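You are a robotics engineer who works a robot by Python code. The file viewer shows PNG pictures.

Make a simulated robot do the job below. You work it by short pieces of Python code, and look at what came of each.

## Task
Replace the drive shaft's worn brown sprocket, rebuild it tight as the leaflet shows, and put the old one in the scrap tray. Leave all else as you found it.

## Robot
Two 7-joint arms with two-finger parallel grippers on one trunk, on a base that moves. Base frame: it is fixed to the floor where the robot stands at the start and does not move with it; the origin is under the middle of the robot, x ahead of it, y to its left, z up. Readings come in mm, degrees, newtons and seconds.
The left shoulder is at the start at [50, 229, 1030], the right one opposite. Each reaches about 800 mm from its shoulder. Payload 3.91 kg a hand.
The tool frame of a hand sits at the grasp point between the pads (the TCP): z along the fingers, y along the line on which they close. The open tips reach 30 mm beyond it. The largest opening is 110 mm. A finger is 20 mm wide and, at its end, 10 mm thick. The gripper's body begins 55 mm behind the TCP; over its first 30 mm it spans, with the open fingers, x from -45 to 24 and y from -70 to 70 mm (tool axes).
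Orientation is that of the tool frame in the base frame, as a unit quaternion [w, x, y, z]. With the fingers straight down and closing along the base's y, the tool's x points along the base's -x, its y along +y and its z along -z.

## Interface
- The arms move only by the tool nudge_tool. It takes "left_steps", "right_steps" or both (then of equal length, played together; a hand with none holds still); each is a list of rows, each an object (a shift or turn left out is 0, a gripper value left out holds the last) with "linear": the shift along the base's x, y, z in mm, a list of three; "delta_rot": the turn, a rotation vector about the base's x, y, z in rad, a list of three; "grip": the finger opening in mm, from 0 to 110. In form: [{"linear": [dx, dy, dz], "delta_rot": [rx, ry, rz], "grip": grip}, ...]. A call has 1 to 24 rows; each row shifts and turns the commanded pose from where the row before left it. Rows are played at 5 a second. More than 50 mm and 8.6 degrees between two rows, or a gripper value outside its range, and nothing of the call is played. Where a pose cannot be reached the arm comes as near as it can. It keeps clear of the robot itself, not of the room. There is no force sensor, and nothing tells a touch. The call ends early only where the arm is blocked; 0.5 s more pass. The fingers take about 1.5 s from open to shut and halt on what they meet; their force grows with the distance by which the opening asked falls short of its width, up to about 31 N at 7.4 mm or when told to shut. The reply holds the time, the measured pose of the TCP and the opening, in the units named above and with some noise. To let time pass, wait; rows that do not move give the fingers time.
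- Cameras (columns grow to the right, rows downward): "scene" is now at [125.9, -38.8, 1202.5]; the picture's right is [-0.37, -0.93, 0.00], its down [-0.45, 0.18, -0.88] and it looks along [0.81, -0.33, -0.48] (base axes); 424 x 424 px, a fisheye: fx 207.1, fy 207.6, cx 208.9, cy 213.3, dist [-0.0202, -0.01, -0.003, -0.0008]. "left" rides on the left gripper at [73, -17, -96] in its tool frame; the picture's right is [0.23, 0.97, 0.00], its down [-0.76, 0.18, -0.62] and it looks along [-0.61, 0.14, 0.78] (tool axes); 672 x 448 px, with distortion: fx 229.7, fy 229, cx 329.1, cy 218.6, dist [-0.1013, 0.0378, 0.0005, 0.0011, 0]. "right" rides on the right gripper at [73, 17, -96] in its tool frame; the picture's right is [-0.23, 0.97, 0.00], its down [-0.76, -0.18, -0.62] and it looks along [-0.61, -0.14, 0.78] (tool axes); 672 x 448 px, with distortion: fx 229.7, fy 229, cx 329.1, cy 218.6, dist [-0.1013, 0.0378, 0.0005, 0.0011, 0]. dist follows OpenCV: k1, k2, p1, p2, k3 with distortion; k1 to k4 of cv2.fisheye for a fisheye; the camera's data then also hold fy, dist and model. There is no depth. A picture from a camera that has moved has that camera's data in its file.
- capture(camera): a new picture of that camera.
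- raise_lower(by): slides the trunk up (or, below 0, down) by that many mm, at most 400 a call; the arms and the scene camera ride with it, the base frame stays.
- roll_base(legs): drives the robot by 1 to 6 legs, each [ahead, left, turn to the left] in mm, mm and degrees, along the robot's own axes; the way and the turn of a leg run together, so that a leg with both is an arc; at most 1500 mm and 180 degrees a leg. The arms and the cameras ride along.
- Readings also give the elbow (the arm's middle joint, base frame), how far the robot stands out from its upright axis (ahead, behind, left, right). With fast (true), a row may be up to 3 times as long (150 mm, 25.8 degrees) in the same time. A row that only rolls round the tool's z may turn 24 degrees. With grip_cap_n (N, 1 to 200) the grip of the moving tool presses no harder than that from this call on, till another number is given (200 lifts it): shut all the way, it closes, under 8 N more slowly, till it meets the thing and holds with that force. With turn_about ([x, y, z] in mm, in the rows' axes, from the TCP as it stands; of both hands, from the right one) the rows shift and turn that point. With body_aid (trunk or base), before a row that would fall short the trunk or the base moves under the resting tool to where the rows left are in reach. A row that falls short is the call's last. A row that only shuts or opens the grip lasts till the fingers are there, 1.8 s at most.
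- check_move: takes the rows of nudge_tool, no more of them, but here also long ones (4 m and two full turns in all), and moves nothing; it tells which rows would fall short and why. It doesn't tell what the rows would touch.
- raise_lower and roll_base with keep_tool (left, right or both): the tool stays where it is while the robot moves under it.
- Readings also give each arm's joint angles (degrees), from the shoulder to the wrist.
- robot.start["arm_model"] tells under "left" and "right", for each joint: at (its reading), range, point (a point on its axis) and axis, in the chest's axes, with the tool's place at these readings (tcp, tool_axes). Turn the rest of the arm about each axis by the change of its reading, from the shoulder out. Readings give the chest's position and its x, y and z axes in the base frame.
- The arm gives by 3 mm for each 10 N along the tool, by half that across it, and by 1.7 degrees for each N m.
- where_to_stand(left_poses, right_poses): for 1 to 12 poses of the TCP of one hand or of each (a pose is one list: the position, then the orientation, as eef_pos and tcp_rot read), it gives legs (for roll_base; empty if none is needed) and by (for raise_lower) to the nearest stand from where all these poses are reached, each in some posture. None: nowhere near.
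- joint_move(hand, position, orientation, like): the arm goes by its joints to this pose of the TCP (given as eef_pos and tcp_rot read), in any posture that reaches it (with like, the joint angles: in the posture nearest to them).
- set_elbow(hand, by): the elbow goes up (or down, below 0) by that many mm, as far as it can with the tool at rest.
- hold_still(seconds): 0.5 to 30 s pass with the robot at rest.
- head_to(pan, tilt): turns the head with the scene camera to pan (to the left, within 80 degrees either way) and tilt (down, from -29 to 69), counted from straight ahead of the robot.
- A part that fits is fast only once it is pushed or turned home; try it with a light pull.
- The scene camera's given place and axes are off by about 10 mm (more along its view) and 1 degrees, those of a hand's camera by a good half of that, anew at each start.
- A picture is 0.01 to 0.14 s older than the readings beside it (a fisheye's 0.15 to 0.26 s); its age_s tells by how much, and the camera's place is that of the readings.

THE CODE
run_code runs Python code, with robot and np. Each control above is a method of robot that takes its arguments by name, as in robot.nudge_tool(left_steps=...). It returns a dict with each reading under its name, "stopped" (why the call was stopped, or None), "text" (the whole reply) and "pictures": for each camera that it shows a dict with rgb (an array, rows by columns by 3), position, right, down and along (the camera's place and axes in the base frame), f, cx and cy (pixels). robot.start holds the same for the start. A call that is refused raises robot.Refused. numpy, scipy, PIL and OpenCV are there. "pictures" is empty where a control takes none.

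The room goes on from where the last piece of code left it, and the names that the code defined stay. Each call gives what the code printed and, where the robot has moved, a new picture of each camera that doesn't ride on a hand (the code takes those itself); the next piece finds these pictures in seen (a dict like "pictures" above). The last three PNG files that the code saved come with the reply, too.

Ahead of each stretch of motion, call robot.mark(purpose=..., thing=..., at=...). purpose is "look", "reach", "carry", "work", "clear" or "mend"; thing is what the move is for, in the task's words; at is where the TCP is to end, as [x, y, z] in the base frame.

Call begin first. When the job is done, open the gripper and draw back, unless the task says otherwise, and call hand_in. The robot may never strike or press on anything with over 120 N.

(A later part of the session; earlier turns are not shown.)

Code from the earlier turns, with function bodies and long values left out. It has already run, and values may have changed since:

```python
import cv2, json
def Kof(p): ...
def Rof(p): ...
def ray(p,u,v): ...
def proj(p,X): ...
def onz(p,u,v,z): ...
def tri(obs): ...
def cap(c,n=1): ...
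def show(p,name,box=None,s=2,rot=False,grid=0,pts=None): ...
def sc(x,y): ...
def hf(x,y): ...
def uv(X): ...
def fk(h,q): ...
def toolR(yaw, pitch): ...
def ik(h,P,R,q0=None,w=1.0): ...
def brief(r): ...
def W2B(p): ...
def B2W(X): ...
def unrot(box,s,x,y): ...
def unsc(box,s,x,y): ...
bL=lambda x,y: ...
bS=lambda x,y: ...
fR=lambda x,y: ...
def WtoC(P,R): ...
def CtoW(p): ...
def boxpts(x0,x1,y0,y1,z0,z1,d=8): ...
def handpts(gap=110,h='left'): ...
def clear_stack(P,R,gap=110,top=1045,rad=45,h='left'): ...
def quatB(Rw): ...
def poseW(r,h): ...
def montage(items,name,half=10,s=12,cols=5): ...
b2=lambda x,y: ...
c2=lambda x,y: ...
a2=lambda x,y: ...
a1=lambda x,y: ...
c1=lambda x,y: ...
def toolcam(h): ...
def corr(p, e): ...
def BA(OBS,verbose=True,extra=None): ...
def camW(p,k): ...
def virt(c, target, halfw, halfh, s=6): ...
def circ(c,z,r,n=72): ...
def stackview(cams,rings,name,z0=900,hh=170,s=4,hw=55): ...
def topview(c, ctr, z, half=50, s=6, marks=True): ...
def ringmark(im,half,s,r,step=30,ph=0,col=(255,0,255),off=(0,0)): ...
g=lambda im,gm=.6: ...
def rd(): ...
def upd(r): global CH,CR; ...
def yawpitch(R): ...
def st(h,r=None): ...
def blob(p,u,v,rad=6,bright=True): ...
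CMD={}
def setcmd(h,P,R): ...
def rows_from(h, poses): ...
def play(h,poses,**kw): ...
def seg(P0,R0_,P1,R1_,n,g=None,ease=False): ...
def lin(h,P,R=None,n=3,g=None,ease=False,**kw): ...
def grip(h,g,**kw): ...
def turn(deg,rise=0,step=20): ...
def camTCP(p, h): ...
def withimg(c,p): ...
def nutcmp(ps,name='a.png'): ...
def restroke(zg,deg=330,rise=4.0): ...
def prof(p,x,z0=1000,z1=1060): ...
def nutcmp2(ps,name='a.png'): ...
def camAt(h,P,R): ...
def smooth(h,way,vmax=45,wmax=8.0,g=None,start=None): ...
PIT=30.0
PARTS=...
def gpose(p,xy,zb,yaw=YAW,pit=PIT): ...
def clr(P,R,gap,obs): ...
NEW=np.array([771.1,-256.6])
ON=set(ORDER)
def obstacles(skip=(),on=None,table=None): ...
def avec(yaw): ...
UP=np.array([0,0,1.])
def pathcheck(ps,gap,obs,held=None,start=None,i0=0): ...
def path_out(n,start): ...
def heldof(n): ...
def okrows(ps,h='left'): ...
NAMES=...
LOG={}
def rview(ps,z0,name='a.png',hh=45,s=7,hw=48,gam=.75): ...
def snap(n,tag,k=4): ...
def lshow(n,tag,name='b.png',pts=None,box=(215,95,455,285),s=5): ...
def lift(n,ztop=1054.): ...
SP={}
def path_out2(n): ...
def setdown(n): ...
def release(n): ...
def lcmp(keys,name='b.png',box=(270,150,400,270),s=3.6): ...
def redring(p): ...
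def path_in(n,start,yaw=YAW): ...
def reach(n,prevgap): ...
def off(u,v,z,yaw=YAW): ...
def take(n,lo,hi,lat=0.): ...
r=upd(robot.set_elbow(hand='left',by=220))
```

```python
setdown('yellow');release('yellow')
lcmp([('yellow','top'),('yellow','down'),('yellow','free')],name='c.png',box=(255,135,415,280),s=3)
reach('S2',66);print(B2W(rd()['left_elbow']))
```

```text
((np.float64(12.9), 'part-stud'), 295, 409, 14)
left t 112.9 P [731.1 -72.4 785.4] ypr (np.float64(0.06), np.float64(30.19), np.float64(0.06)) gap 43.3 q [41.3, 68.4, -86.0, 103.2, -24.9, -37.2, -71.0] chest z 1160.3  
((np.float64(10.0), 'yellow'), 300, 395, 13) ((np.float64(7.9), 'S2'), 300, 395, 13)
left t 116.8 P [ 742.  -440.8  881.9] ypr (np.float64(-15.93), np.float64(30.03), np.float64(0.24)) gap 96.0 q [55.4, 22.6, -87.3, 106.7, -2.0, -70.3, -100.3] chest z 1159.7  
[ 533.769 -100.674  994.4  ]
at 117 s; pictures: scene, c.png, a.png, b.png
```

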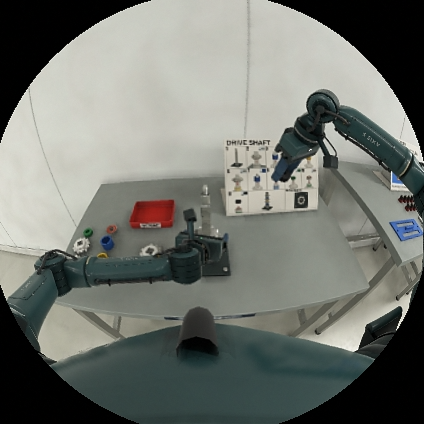

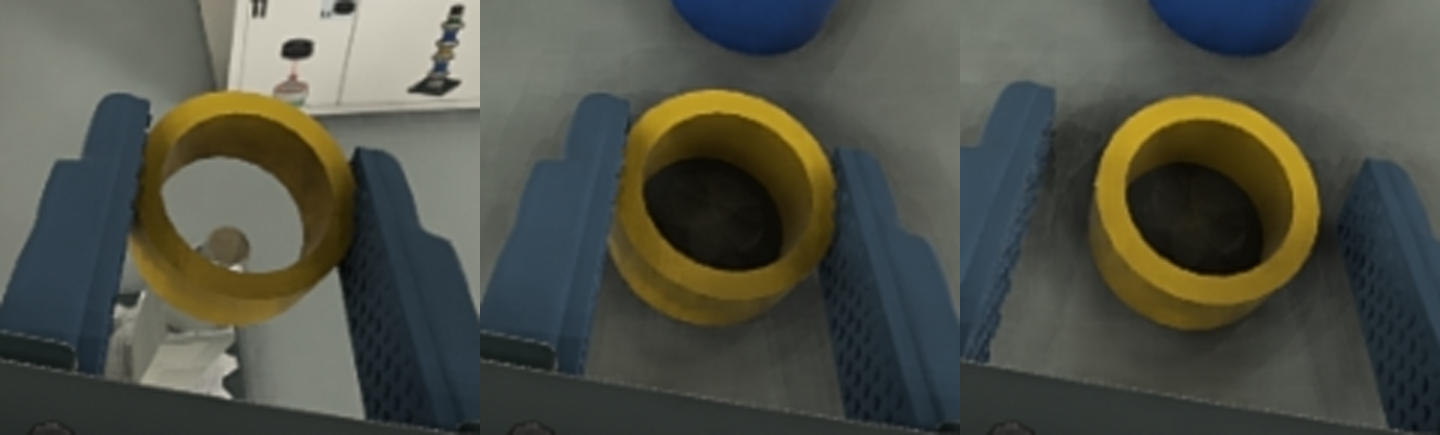

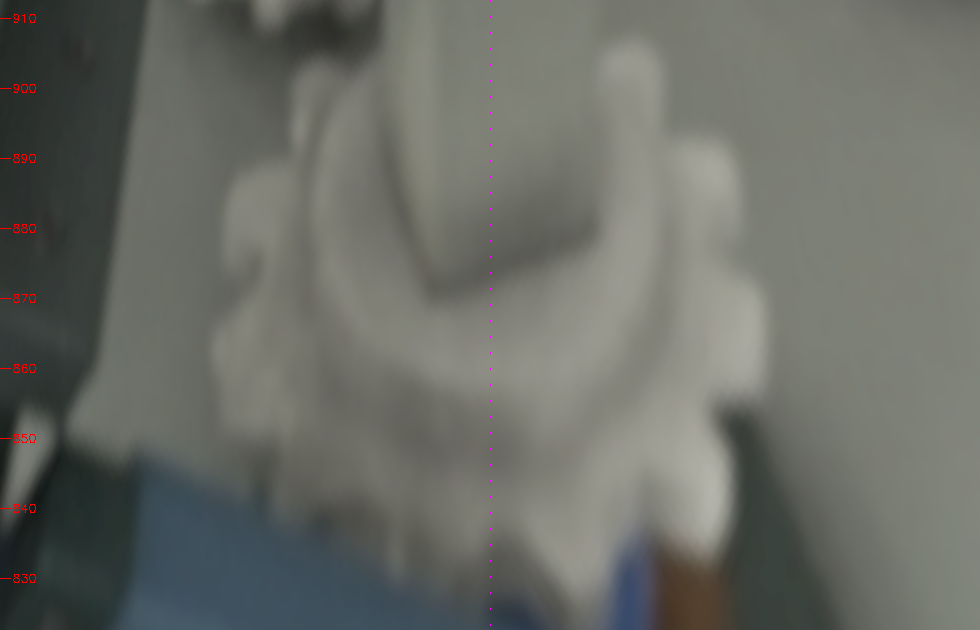

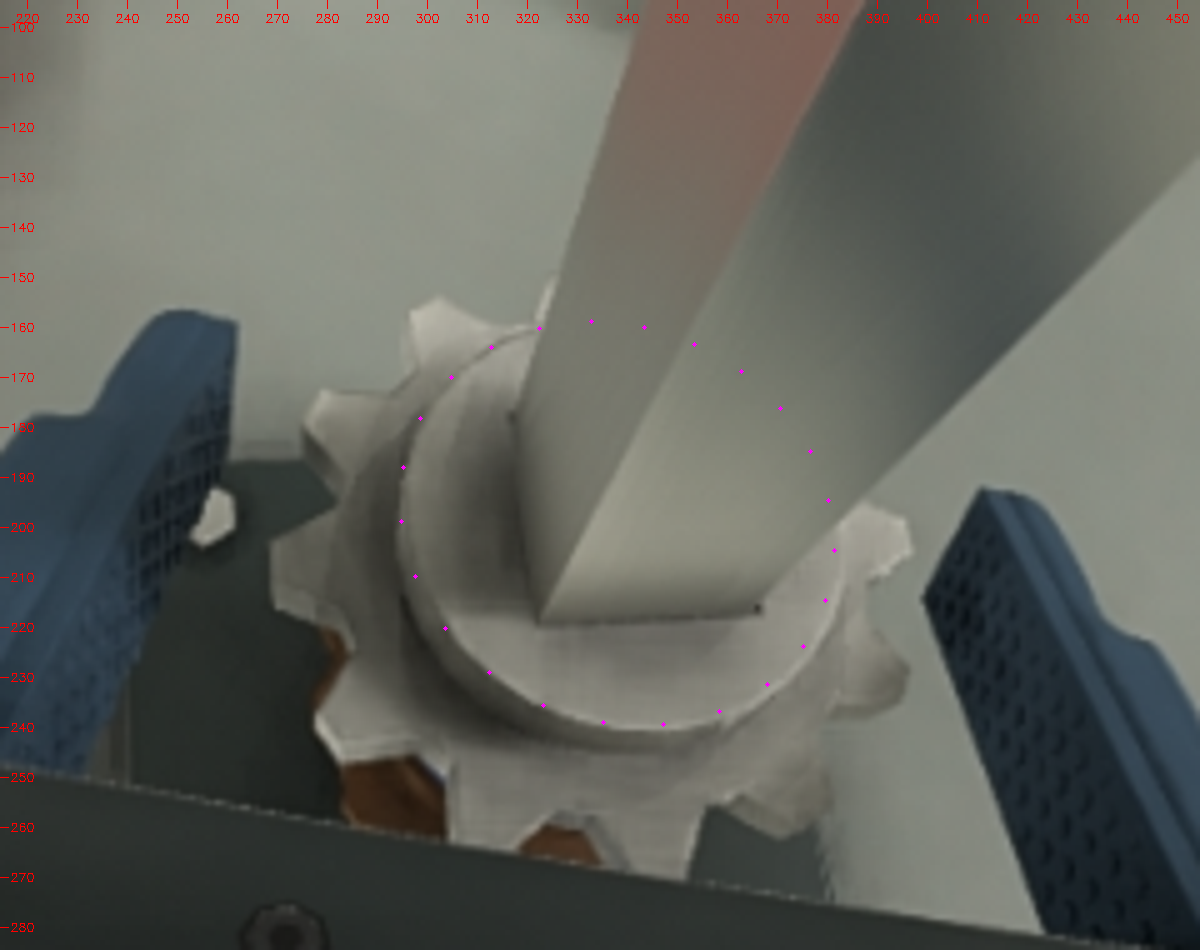

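```python
SP['yellow']=(SP['yellow'][0]-1.5*UP,SP['yellow'][1])
take('S2',68,80,lat=-0.3)
```

```text
left t 117.9 P [ 741.8 -440.9  881.9] ypr (np.float64(-15.93), np.float64(30.03), np.float64(0.24)) gap 74.1 q [55.4, 22.6, -87.3, 106.8, -2.1, -70.3, -100.3] chest z 1159.7  
left t 119.9 P [ 740.  -439.4 1080. ] ypr (np.float64(-15.93), np.float64(30.03), np.float64(0.24)) gap 74.0 q [74.4, 21.0, -71.7, 118.1, 24.9, -88.6, -111.3] chest z 1159.7
at 120 s; pictures: scene, a.png, b.png
```

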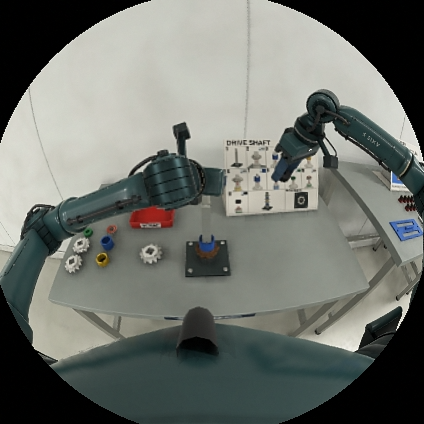

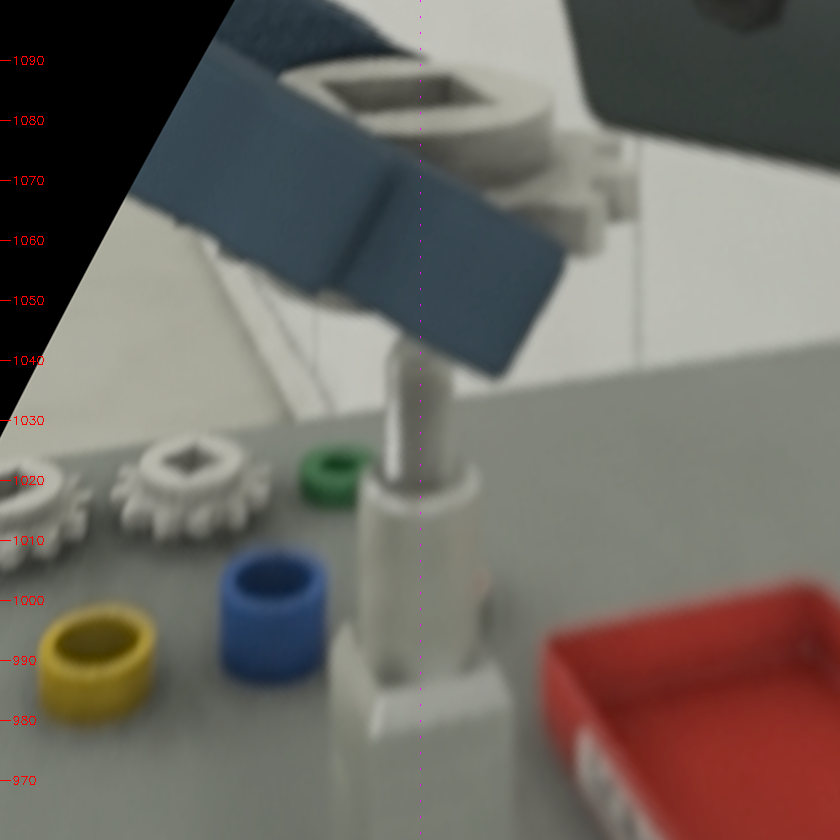

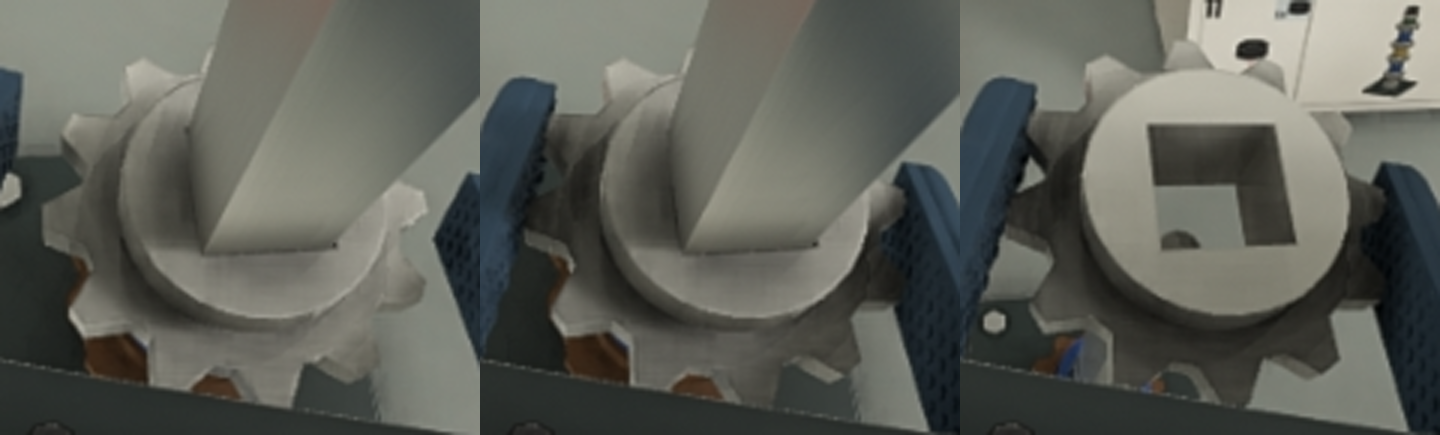

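```python
ZT=757.7;setdown('S2');ZT=758.5;release('S2')
lcmp([('S2','top'),('S2','down'),('S2','free')],name='c.png',box=(255,135,415,280),s=3)
reach('blue1',96);print(B2W(rd()['left_elbow']))
```

```text
((np.float64(12.0), 'part-S3'), 284, 389, 17)
left t 123.7 P [615.5  43.3 784.1] ypr (np.float64(10.01), np.float64(29.94), np.float64(-0.05)) gap 74.0 q [23.0, 86.7, -83.3, 108.7, -47.0, -42.4, -42.0] chest z 1159.7  
((np.float64(5.0), 'old'), 294, 406, 15) ((np.float64(8.9), 'blue1'), 294, 406, 15)
left t 127.9 P [ 739.1 -439.8  854.6] ypr (np.float64(-15.86), np.float64(30.05), np.float64(-0.11)) gap 66.1 q [46.7, 22.0, -81.9, 104.3, -8.0, -67.5, -104.6] chest z 1158.8  
[ 507.738 -102.21   959.3  ]
at 128 s; pictures: scene, c.png, a.png, b.png
```

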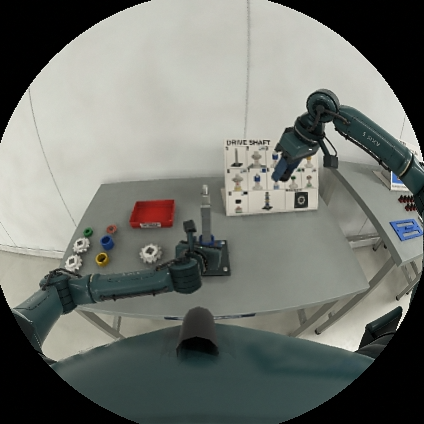

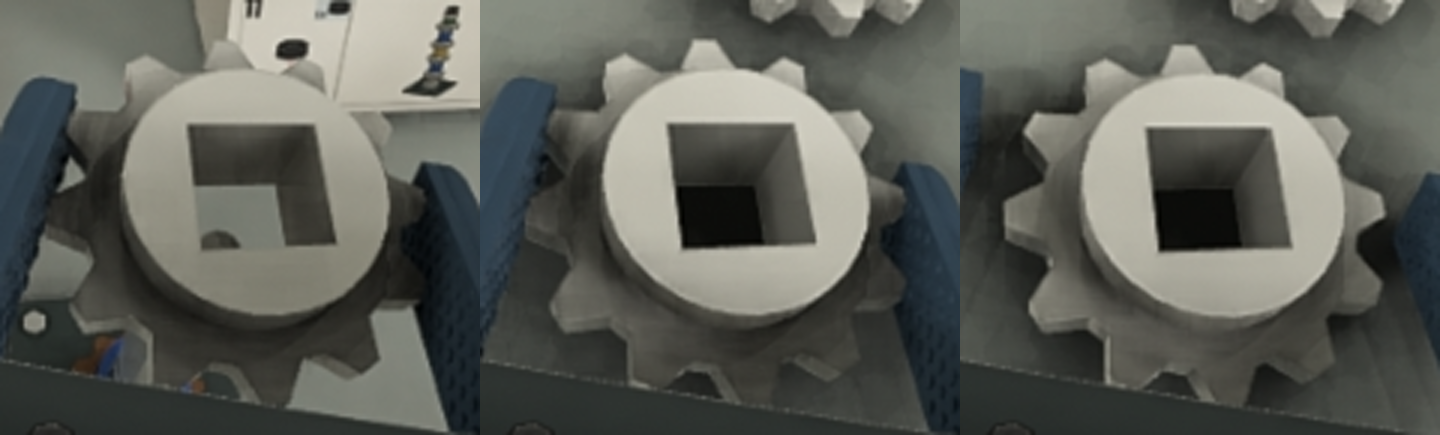

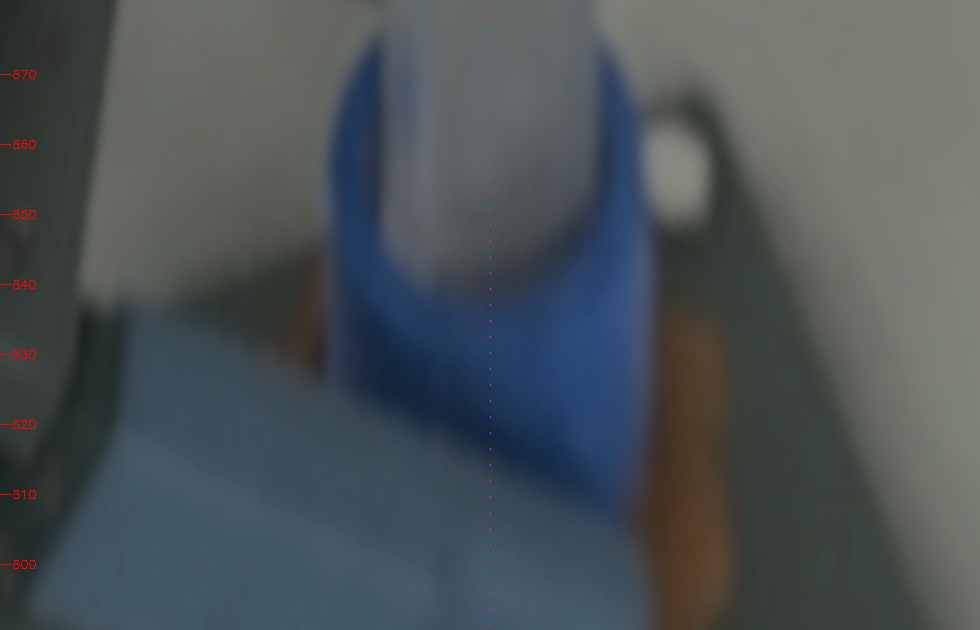

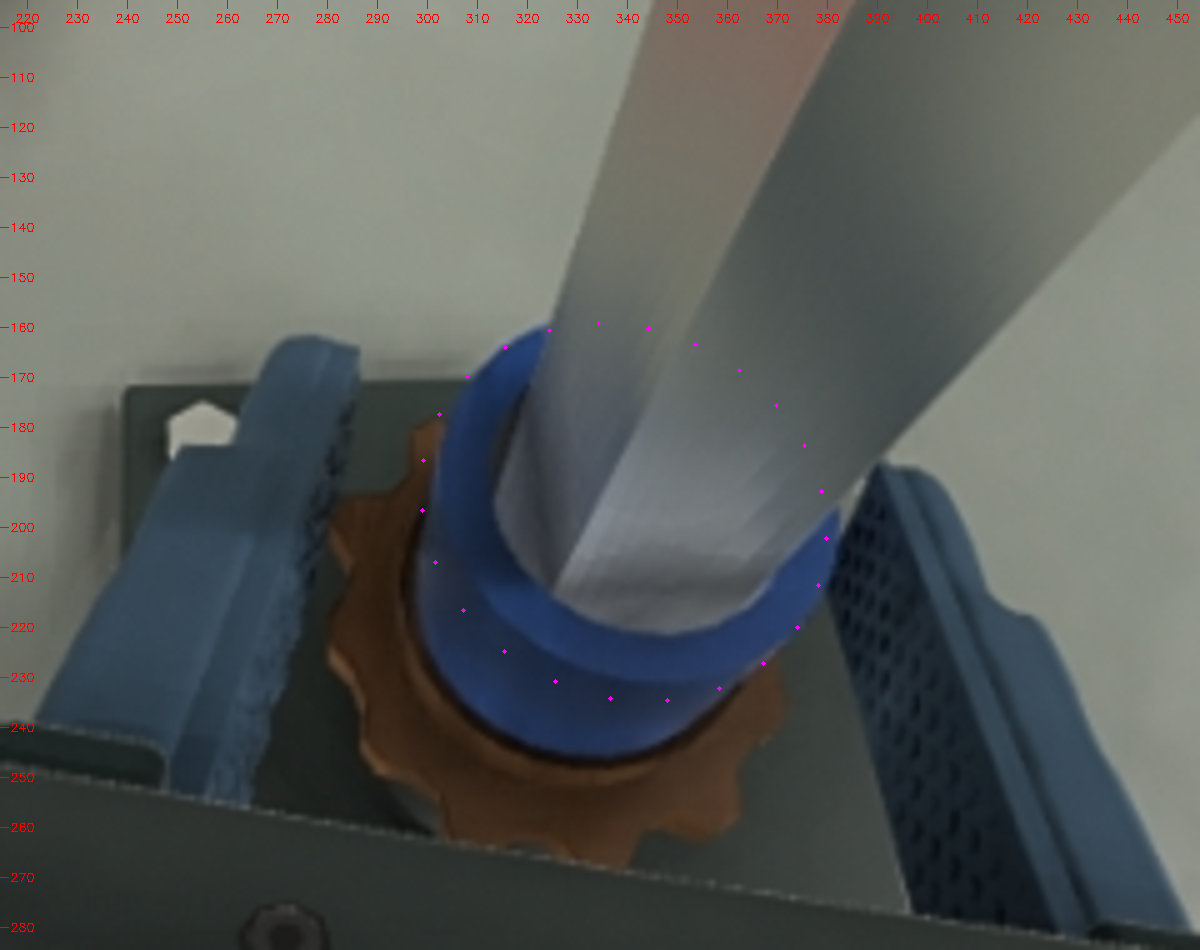

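```python
take('blue1',41,47,lat=-1.5)
```

```text
left t 129.1 P [ 737.5 -441.8  855.4] ypr (np.float64(-15.87), np.float64(30.03), np.float64(0.15)) gap 43.3 q [46.7, 21.6, -81.8, 104.1, -7.7, -67.6, -104.6] chest z 1158.8  
left t 131.3 P [ 739.  -441.7 1083.5] ypr (np.float64(-15.81), np.float64(30.19), np.float64(0.05)) gap 43.3 q [68.7, 18.1, -65.4, 117.6, 21.6, -91.8, -117.4] chest z 1158.8
at 131 s; pictures: scene, a.png, b.png
```

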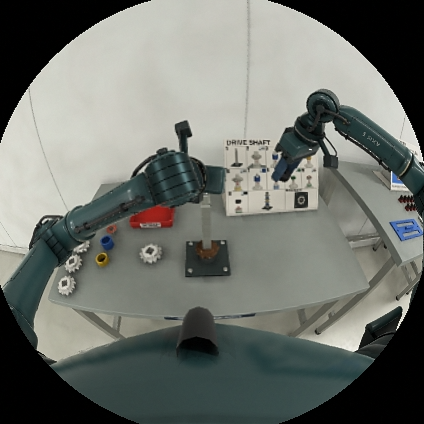

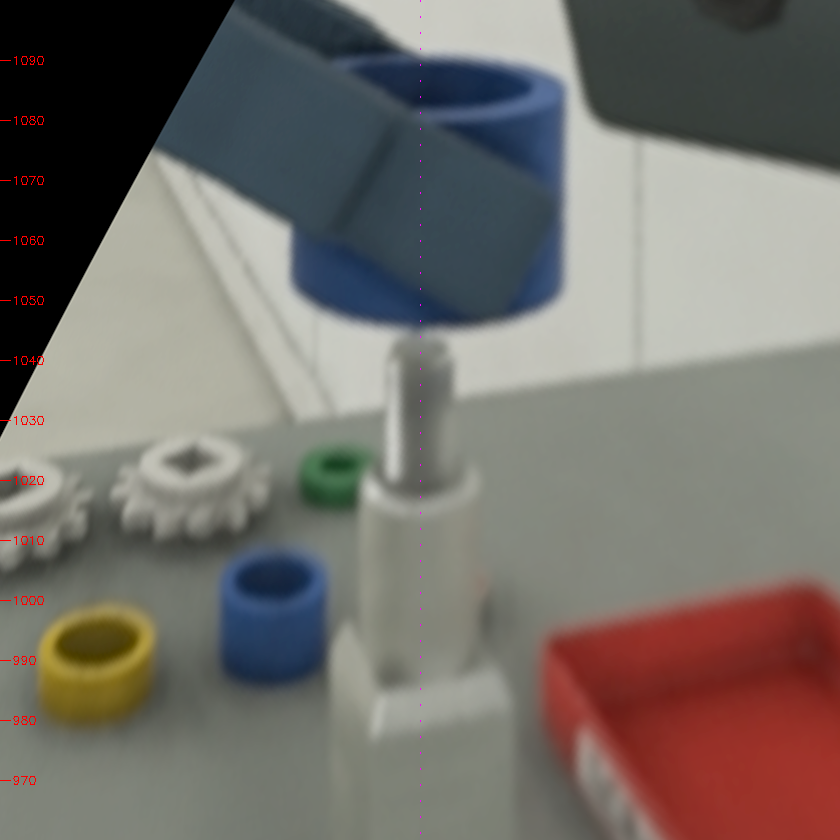

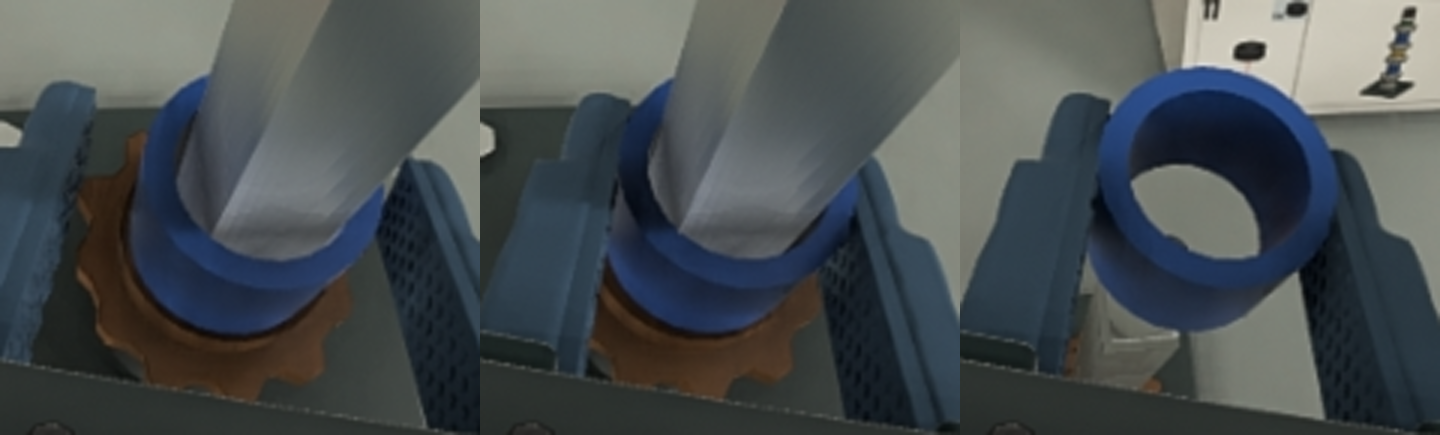

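```python
ZT=759.2;setdown('blue1');ZT=758.5;release('blue1')
lcmp([('blue1','top'),('blue1','down'),('blue1','free')],name='c.png',box=(255,135,415,280),s=3)
PARTS['old'].update(r=36,op=90)
reach('old',66);print(B2W(rd()['left_elbow']))
```

```text
((np.float64(12.9), 'part-stud'), 285, 367, 15)
left t 134.7 P [659.9 -73.4 788.8] ypr (np.float64(-2.97), np.float64(30.3), np.float64(0.03)) gap 43.3 q [10.0, 75.2, -59.7, 113.6, -34.7, -36.4, -71.0] chest z 1160.3  
((np.float64(8.2), 'blue1'), 311, 422, 13) ((np.float64(7.9), 'old'), 311, 422, 13)
left t 138.5 P [ 740.6 -439.2  824.4] ypr (np.float64(-15.76), np.float64(29.89), np.float64(-0.06)) gap 90.1 q [33.9, 18.9, -70.6, 99.7, -14.6, -61.4, -113.7] chest z 1160.3  
[ 466.603 -118.512  914.1  ]
at 139 s; pictures: scene, c.png, a.png, b.png
```

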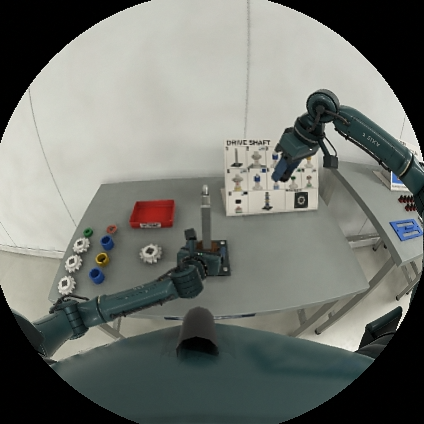

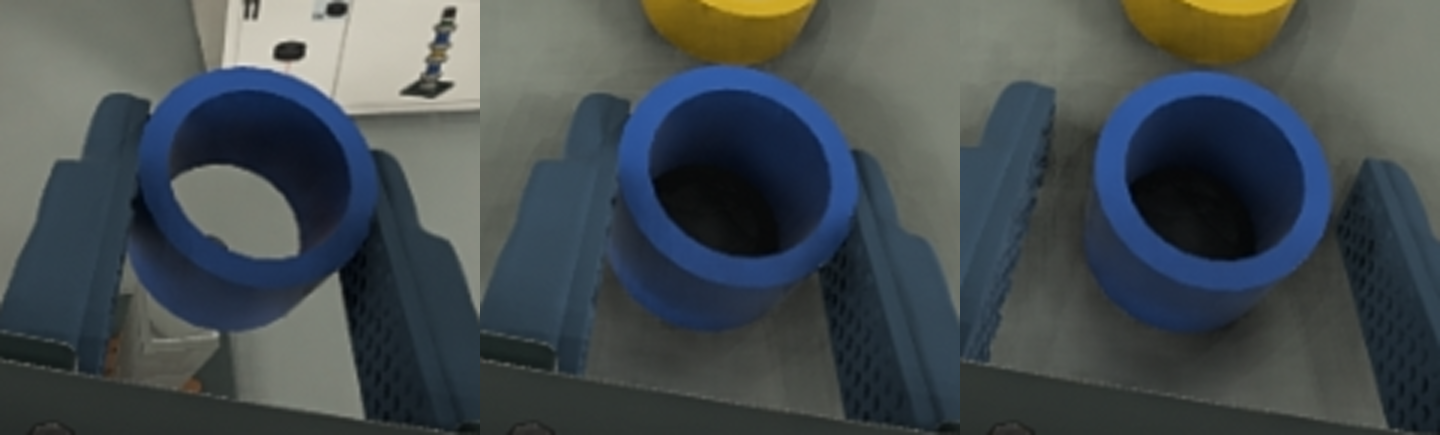

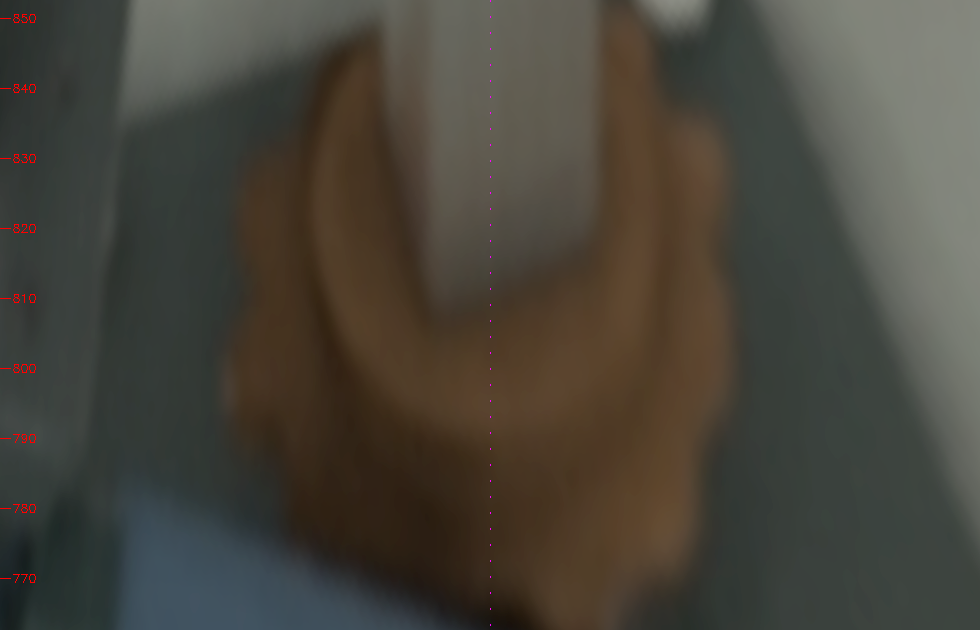

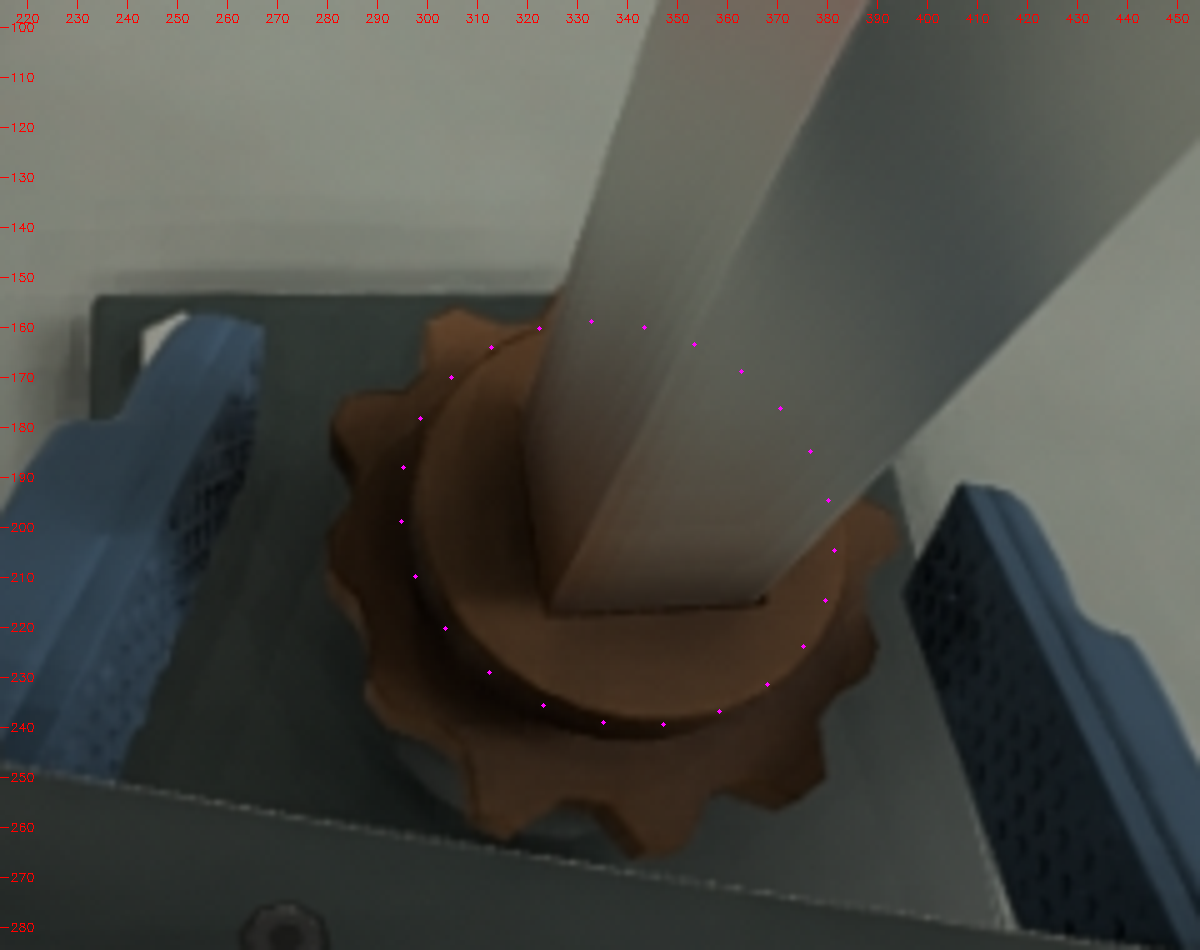

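```python
SP['blue1']=(SP['blue1'][0]-2.0*UP,SP['blue1'][1])
take('old',60,78,lat=-1.5)
```

```text
left t 139.6 P [ 740.3 -441.   825.1] ypr (np.float64(-15.76), np.float64(29.89), np.float64(-0.06)) gap 74.3 q [33.9, 18.5, -70.6, 99.6, -14.8, -61.7, -113.6] chest z 1160.3  
left t 142.1 P [ 739.2 -439.5 1077.4] ypr (np.float64(-15.92), np.float64(29.88), np.float64(-0.02)) gap 74.2 q [57.5, 12.9, -55.5, 118.0, 13.3, -94.8, -128.6] chest z 1160.1
at 142 s; pictures: scene, a.png, b.png
```

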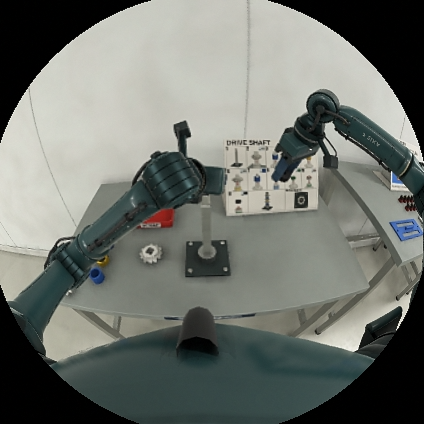

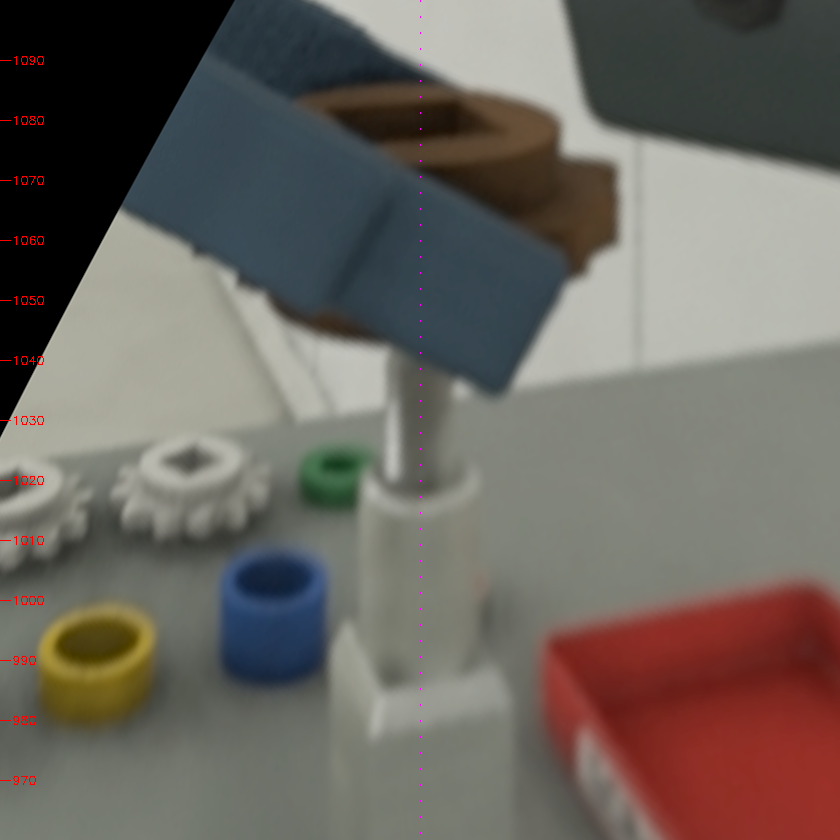

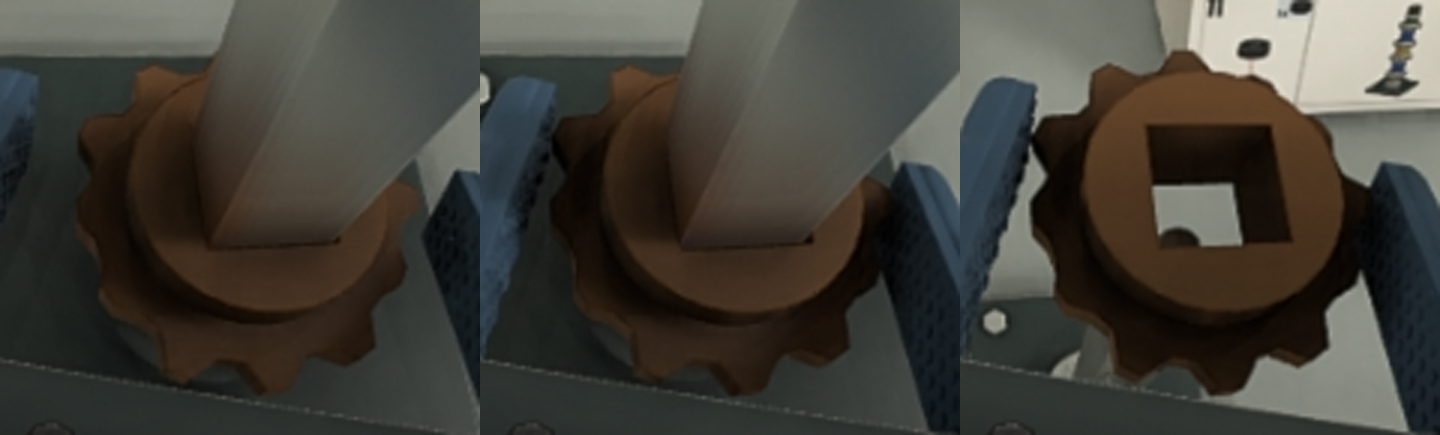

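```python
n='old';p=PARTS[n];ON.discard(n)
walls={}
for i,v in enumerate(np.arange(-326,-154,6.)):
    walls[f'wf{i}']=((909.5,v),2.5,ZT,792);walls[f'wb{i}']=((1031,v),2.5,ZT,792)
for i,u in enumerate(np.arange(909,1032,6.)):
    walls[f'wl{i}']=((u,-156),2.5,ZT,792);walls[f'wr{i}']=((u,-325),2.5,ZT,792)
ob={k:v for k,v in obstacles().items() if not k.startswith('tray')};ob.update(walls)
T,R=CMD['left'];_,offb=heldof(n)
Rs=toolR(0,33);S=np.array([966,-240,763.0])-Rs@offb
ps=smooth('left',[(T+[60,125,4],toolR(-10,30),45),(S+70*UP,Rs,30),(S,Rs,0,20)])
c=pathcheck(ps,76,ob,heldof(n));print(c,clr(S,Rs,90,ob))
if c[0][0]>6 and okrows(ps):
    robot.mark(purpose='carry',thing='worn brown sprocket to the scrap tray',at=W2B(S).tolist())
    play('left',ps);st('left');L,R_=snap(n,'down');print(B2W(rd()['left_elbow']))
    show(L,'a.png',None,2);rview([R_],900,name='b.png',hh=160,s=3.5,hw=70)
```

```text
((np.float64(12.6), 'part-stud'), 345, 569, 14) (np.float64(12.7), 'wf22')
left t 145.2 P [ 957.8 -239.4  790.2] ypr (np.float64(-0.05), np.float64(32.55), np.float64(0.06)) gap 74.2 q [47.3, 14.7, -50.6, 48.2, 2.8, -30.6, -130.3] chest z 1160.7  
[ 524.585 -134.814  963.4  ]
at 145 s; pictures: scene, a.png, b.png
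```

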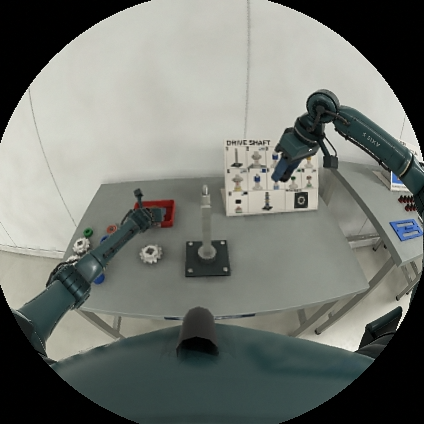

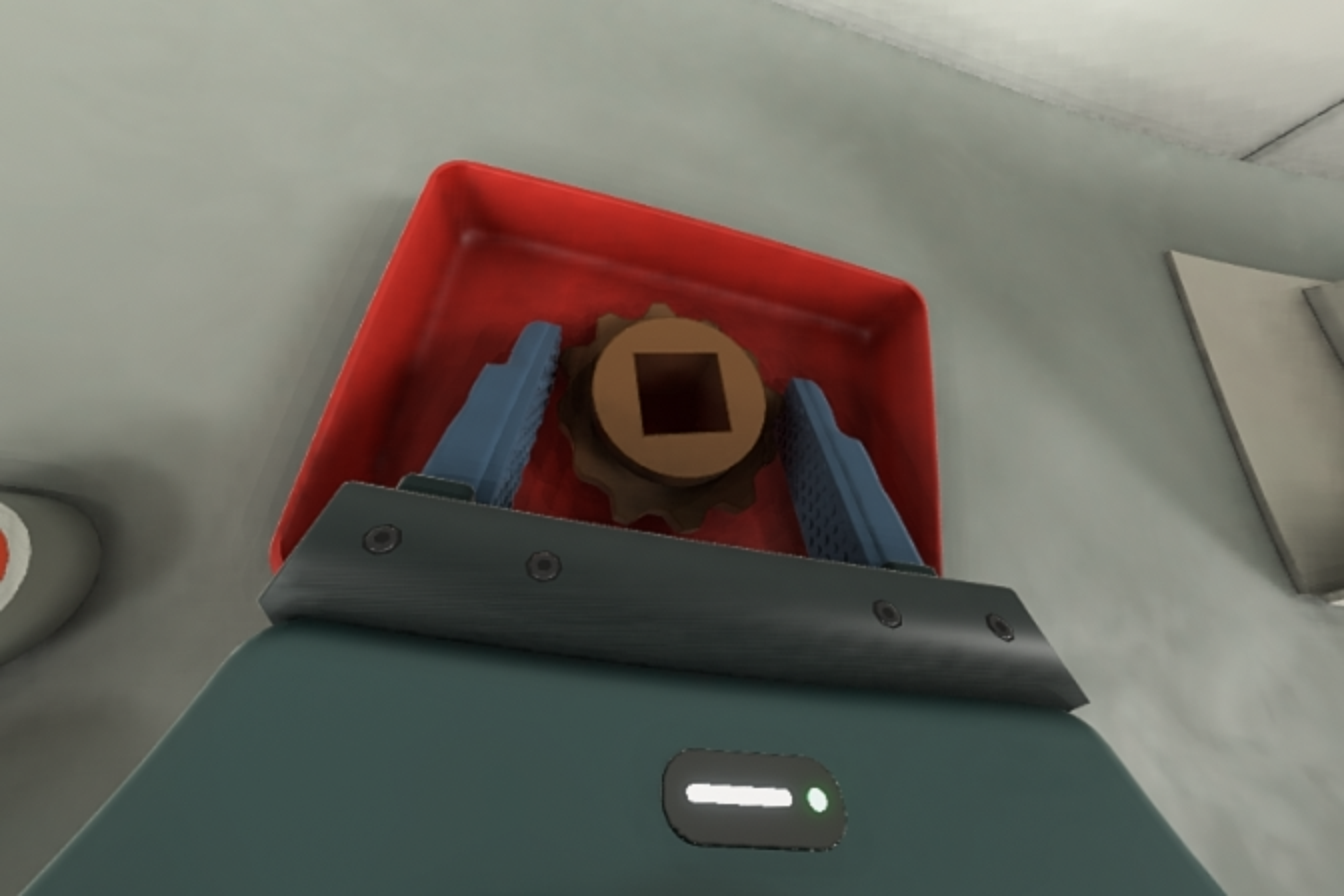

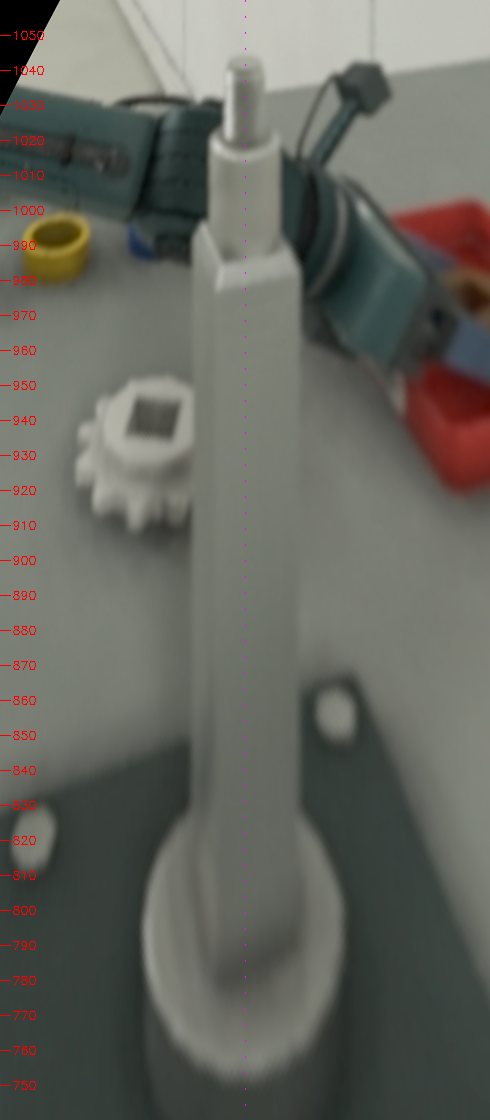

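```python
robot.mark(purpose='clear',thing=NAMES['old'],at=W2B(CMD['left'][0]).tolist())
grip('left',92);snap('old','free')
PARTS['new']=dict(PARTS['S2'],zb=797.7,spot=tuple(NEW),ty=-41.6)
n='new';p=PARTS[n];Gn,Rn_=gpose(p,NEW,ZT,yaw=p['ty']);S,Rs=CMD['left']
ps=smooth('left',[(S+62*UP,Rs,30),(Gn+[25,0,72],toolR(-32,PIT),30),(Gn+30*UP,Rn_,0,25)],g=lambda t:98 if t>1.2 else None)
ob={k:v for k,v in obstacles().items() if not k.startswith('tray')};ob.update(walls)
c=pathcheck(ps,92,ob);print(c,clr(Gn,Rn_,98,obstacles(('new',))))
if c[0][0]>6 and okrows(ps):
    robot.mark(purpose='reach',thing=NAMES[n],at=W2B(Gn).tolist())
    play('left',ps);st('left');L,R_=snap(n,'hover');print(B2W(rd()['left_elbow']))
    lshow(n,'hover',pts=circ(NEW,ZT+28,25,24));lcmp([('old','down'),('old','free')],name='c.png',box=(255,135,415,280),s=3)
```

```text
((np.float64(11.5), 'new'), 416, 560, 9) (np.float64(32.8), 'plate')
left t 148.4 P [ 760.4 -247.6  814.1] ypr (np.float64(-41.62), np.float64(29.9), np.float64(-0.23)) gap 98.2 q [46.7, 55.9, -80.4, 97.9, 34.5, -8.4, -151.3] chest z 1160.1  
[ 432.552   43.136 1032.4  ]
at 148 s; pictures: scene, b.png, c.png
```

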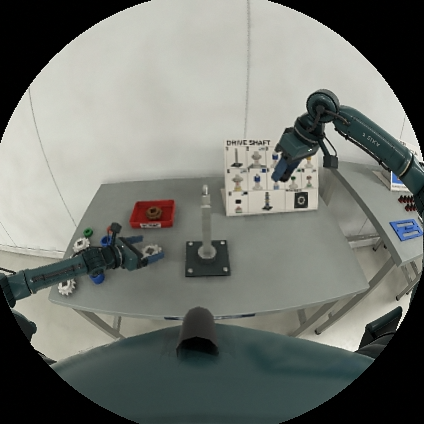

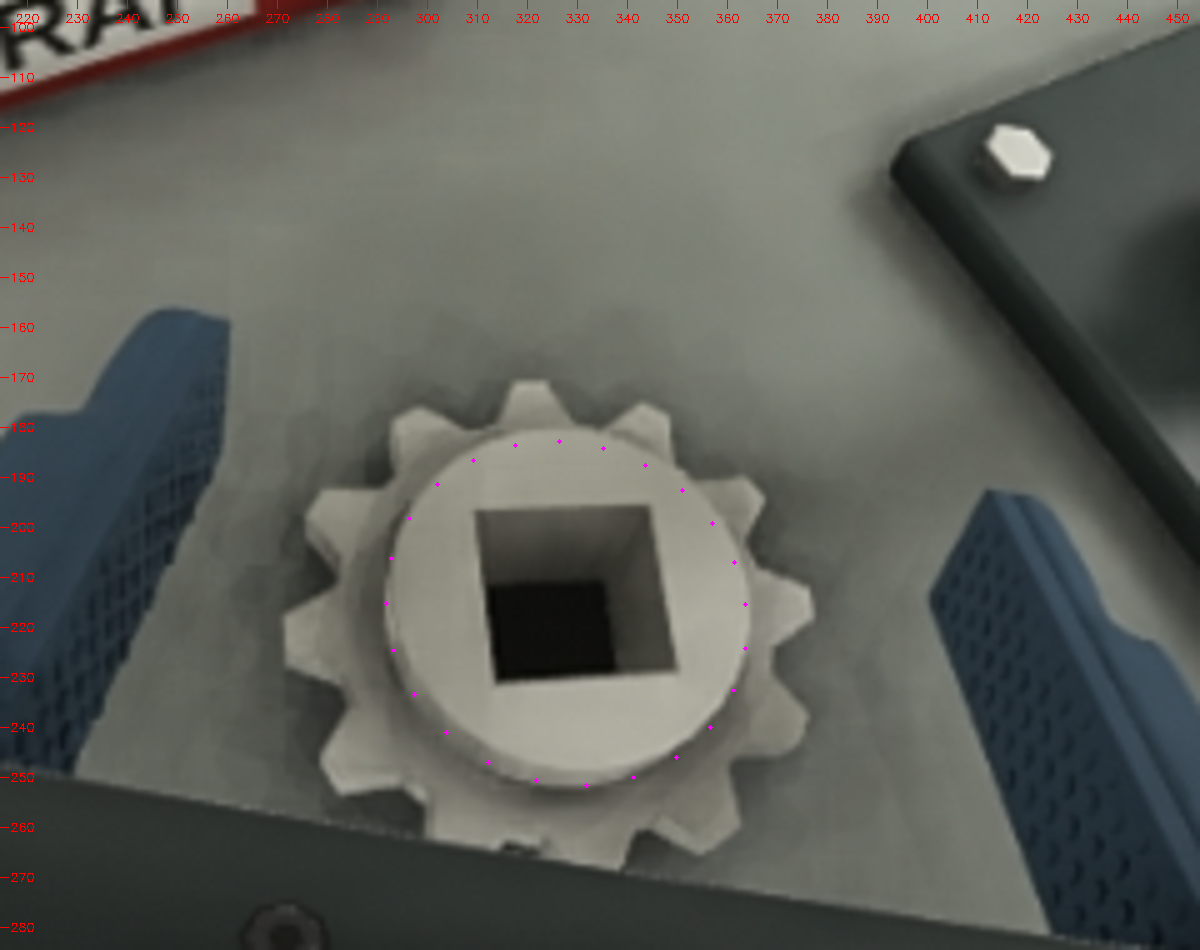

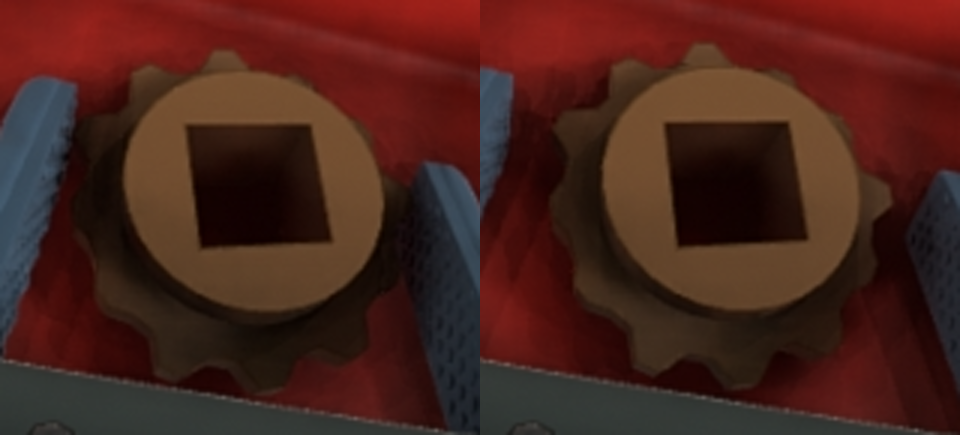

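```python
def refine_sq(p,cs):
    # fit the four bore edges by gradient search, return corners
    a=p['rgb'].astype(np.float32).mean(2);lines=[]
    for i in range(4):
        A,B=np.array(cs[i]),np.array(cs[(i+1)%4]);d=(B-A)/np.linalg.norm(B-A);nn=np.array([-d[1],d[0]]);pts=[]
        for t in np.linspace(.15,.85,15):
            s=np.arange(-3,3.01,.1);q=A+(B-A)*t+s[:,None]*nn
            v=cv2.remap(a,q[None,:,0].astype(np.float32),q[None,:,1].astype(np.float32),cv2.INTER_CUBIC)[0]
            gd=np.abs(np.gradient(v));w=np.clip(gd-.5*gd.max(),0,None);pts.append(A+(B-A)*t+nn*(w@s/w.sum()))
        pts=np.array(pts);m=pts.mean(0);dd=np.linalg.svd(pts-m)[2][0];lines.append((m,dd))
    out=[]
    for i in range(4):
        (m1,d1),(m2,d2)=lines[i-1],lines[i];t=np.linalg.solve(np.c_[d1,-d2],m2-m1);out.append(m1+d1*t[0])
    return np.array(out)
def sqpose(c,cs,z):
    X=np.array([onz(c,*x,z) for x in cs]);e=[X[(i+1)%4]-X[i] for i in range(4)]
    an=[(np.degrees(np.arctan2(v[1],v[0]))+45)%90-45 for v in e]
    return X.mean(0),np.mean(an),np.mean([np.linalg.norm(v) for v in e]),np.round(an,1)
cs=refine_sq(LOG['new','hover']['L'],[(309.3,196.3),(344.4,195.3),(350.3,228.8),(313.4,231.4)]);print(cs)
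ctr,ang,side,an=sqpose(camAt('left',*CMD['left']),cs,ZT+28);print(ctr,ang,side,an)
CS0=[(316.5,176.5),(358,176.5),(365.5,215.3),(321.5,218)]
for k in ['S4','S3','S2','old']:
    e=LOG[k,'top'];c_=refine_sq(e['L'],CS0);print(k,sqpose(camAt('left',*e['cmd']),c_,1054+28))
```

```text
[[309.228 196.671]
 [344.267 195.135]
 [350.104 228.934]
 [313.543 231.007]]
[ 772.616 -258.192  786.5  ] -26.42208718262262 25.16828332876442 [-26.  -26.4 -27.4 -26. ]
S4 (array([ 752.349, -443.611, 1082.   ]), np.float64(-1.1053312562547095), np.float64(25.3103699689401), array([-1.3, -1.4, -0.6, -1.1]))
S3 (array([ 752.251, -447.257, 1082.   ]), np.float64(-1.5498839396016706), np.float64(25.437916599755464), array([-1.6, -1.9,  0.2, -2.9]))
S2 (array([ 752.071, -445.551, 1082.   ]), np.float64(-1.9871777168005273), np.float64(25.796324678069446), array([-2. , -1.8, -1.7, -2.5]))
old (array([ 751.966, -446.517, 1082.   ]), np.float64(-1.6901915546261694), np.float64(25.16899497007701), array([-1.8, -1.8, -1.5, -1.7]))
at 148 s; pictures: none, as the robot has not moved
```

```python
p=PARTS['new'];Gn,Rn_=gpose(p,ctr[:2],ZT,yaw=-40.8)
ps=smooth('left',[(Gn,Rn_,0,18)],g=92)
if okrows(ps):
    play('left',ps);st('left');snap('new','pre2');grip('left',0);st('left');snap('new','grip2')
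    e=LOG['new','grip2'];cs=refine_sq(e['L'],CS0);print(cs,sqpose(camAt('left',*e['cmd']),cs,ZT+28),ctr)
    lcmp([('S4','top'),('new','pre2'),('new','grip2')],box=(255,135,415,280),s=3)
```

```text
left t 149.3 P [ 763.3 -249.   786.2] ypr (np.float64(-40.95), np.float64(30.04), np.float64(0.06)) gap 92.2 q [42.8, 52.7, -78.3, 93.4, 31.6, -6.8, -150.8] chest z 1158.9  
left t 150.3 P [ 763.1 -249.   786. ] ypr (np.float64(-40.95), np.float64(30.04), np.float64(0.06)) gap 73.8 q [42.7, 52.7, -78.2, 93.4, 31.5, -6.9, -150.8] chest z 1158.9  
[[315.574 179.29 ]
 [357.393 179.299]
 [364.309 218.317]
 [320.169 220.794]] (array([ 771.423, -257.519,  786.5  ]), np.float64(-26.53746498165172), np.float64(24.862969205916194), array([-26.8, -26.8, -26. , -26.6])) [ 772.616 -258.192  786.5  ]
at 150 s; pictures: scene, b.png
```

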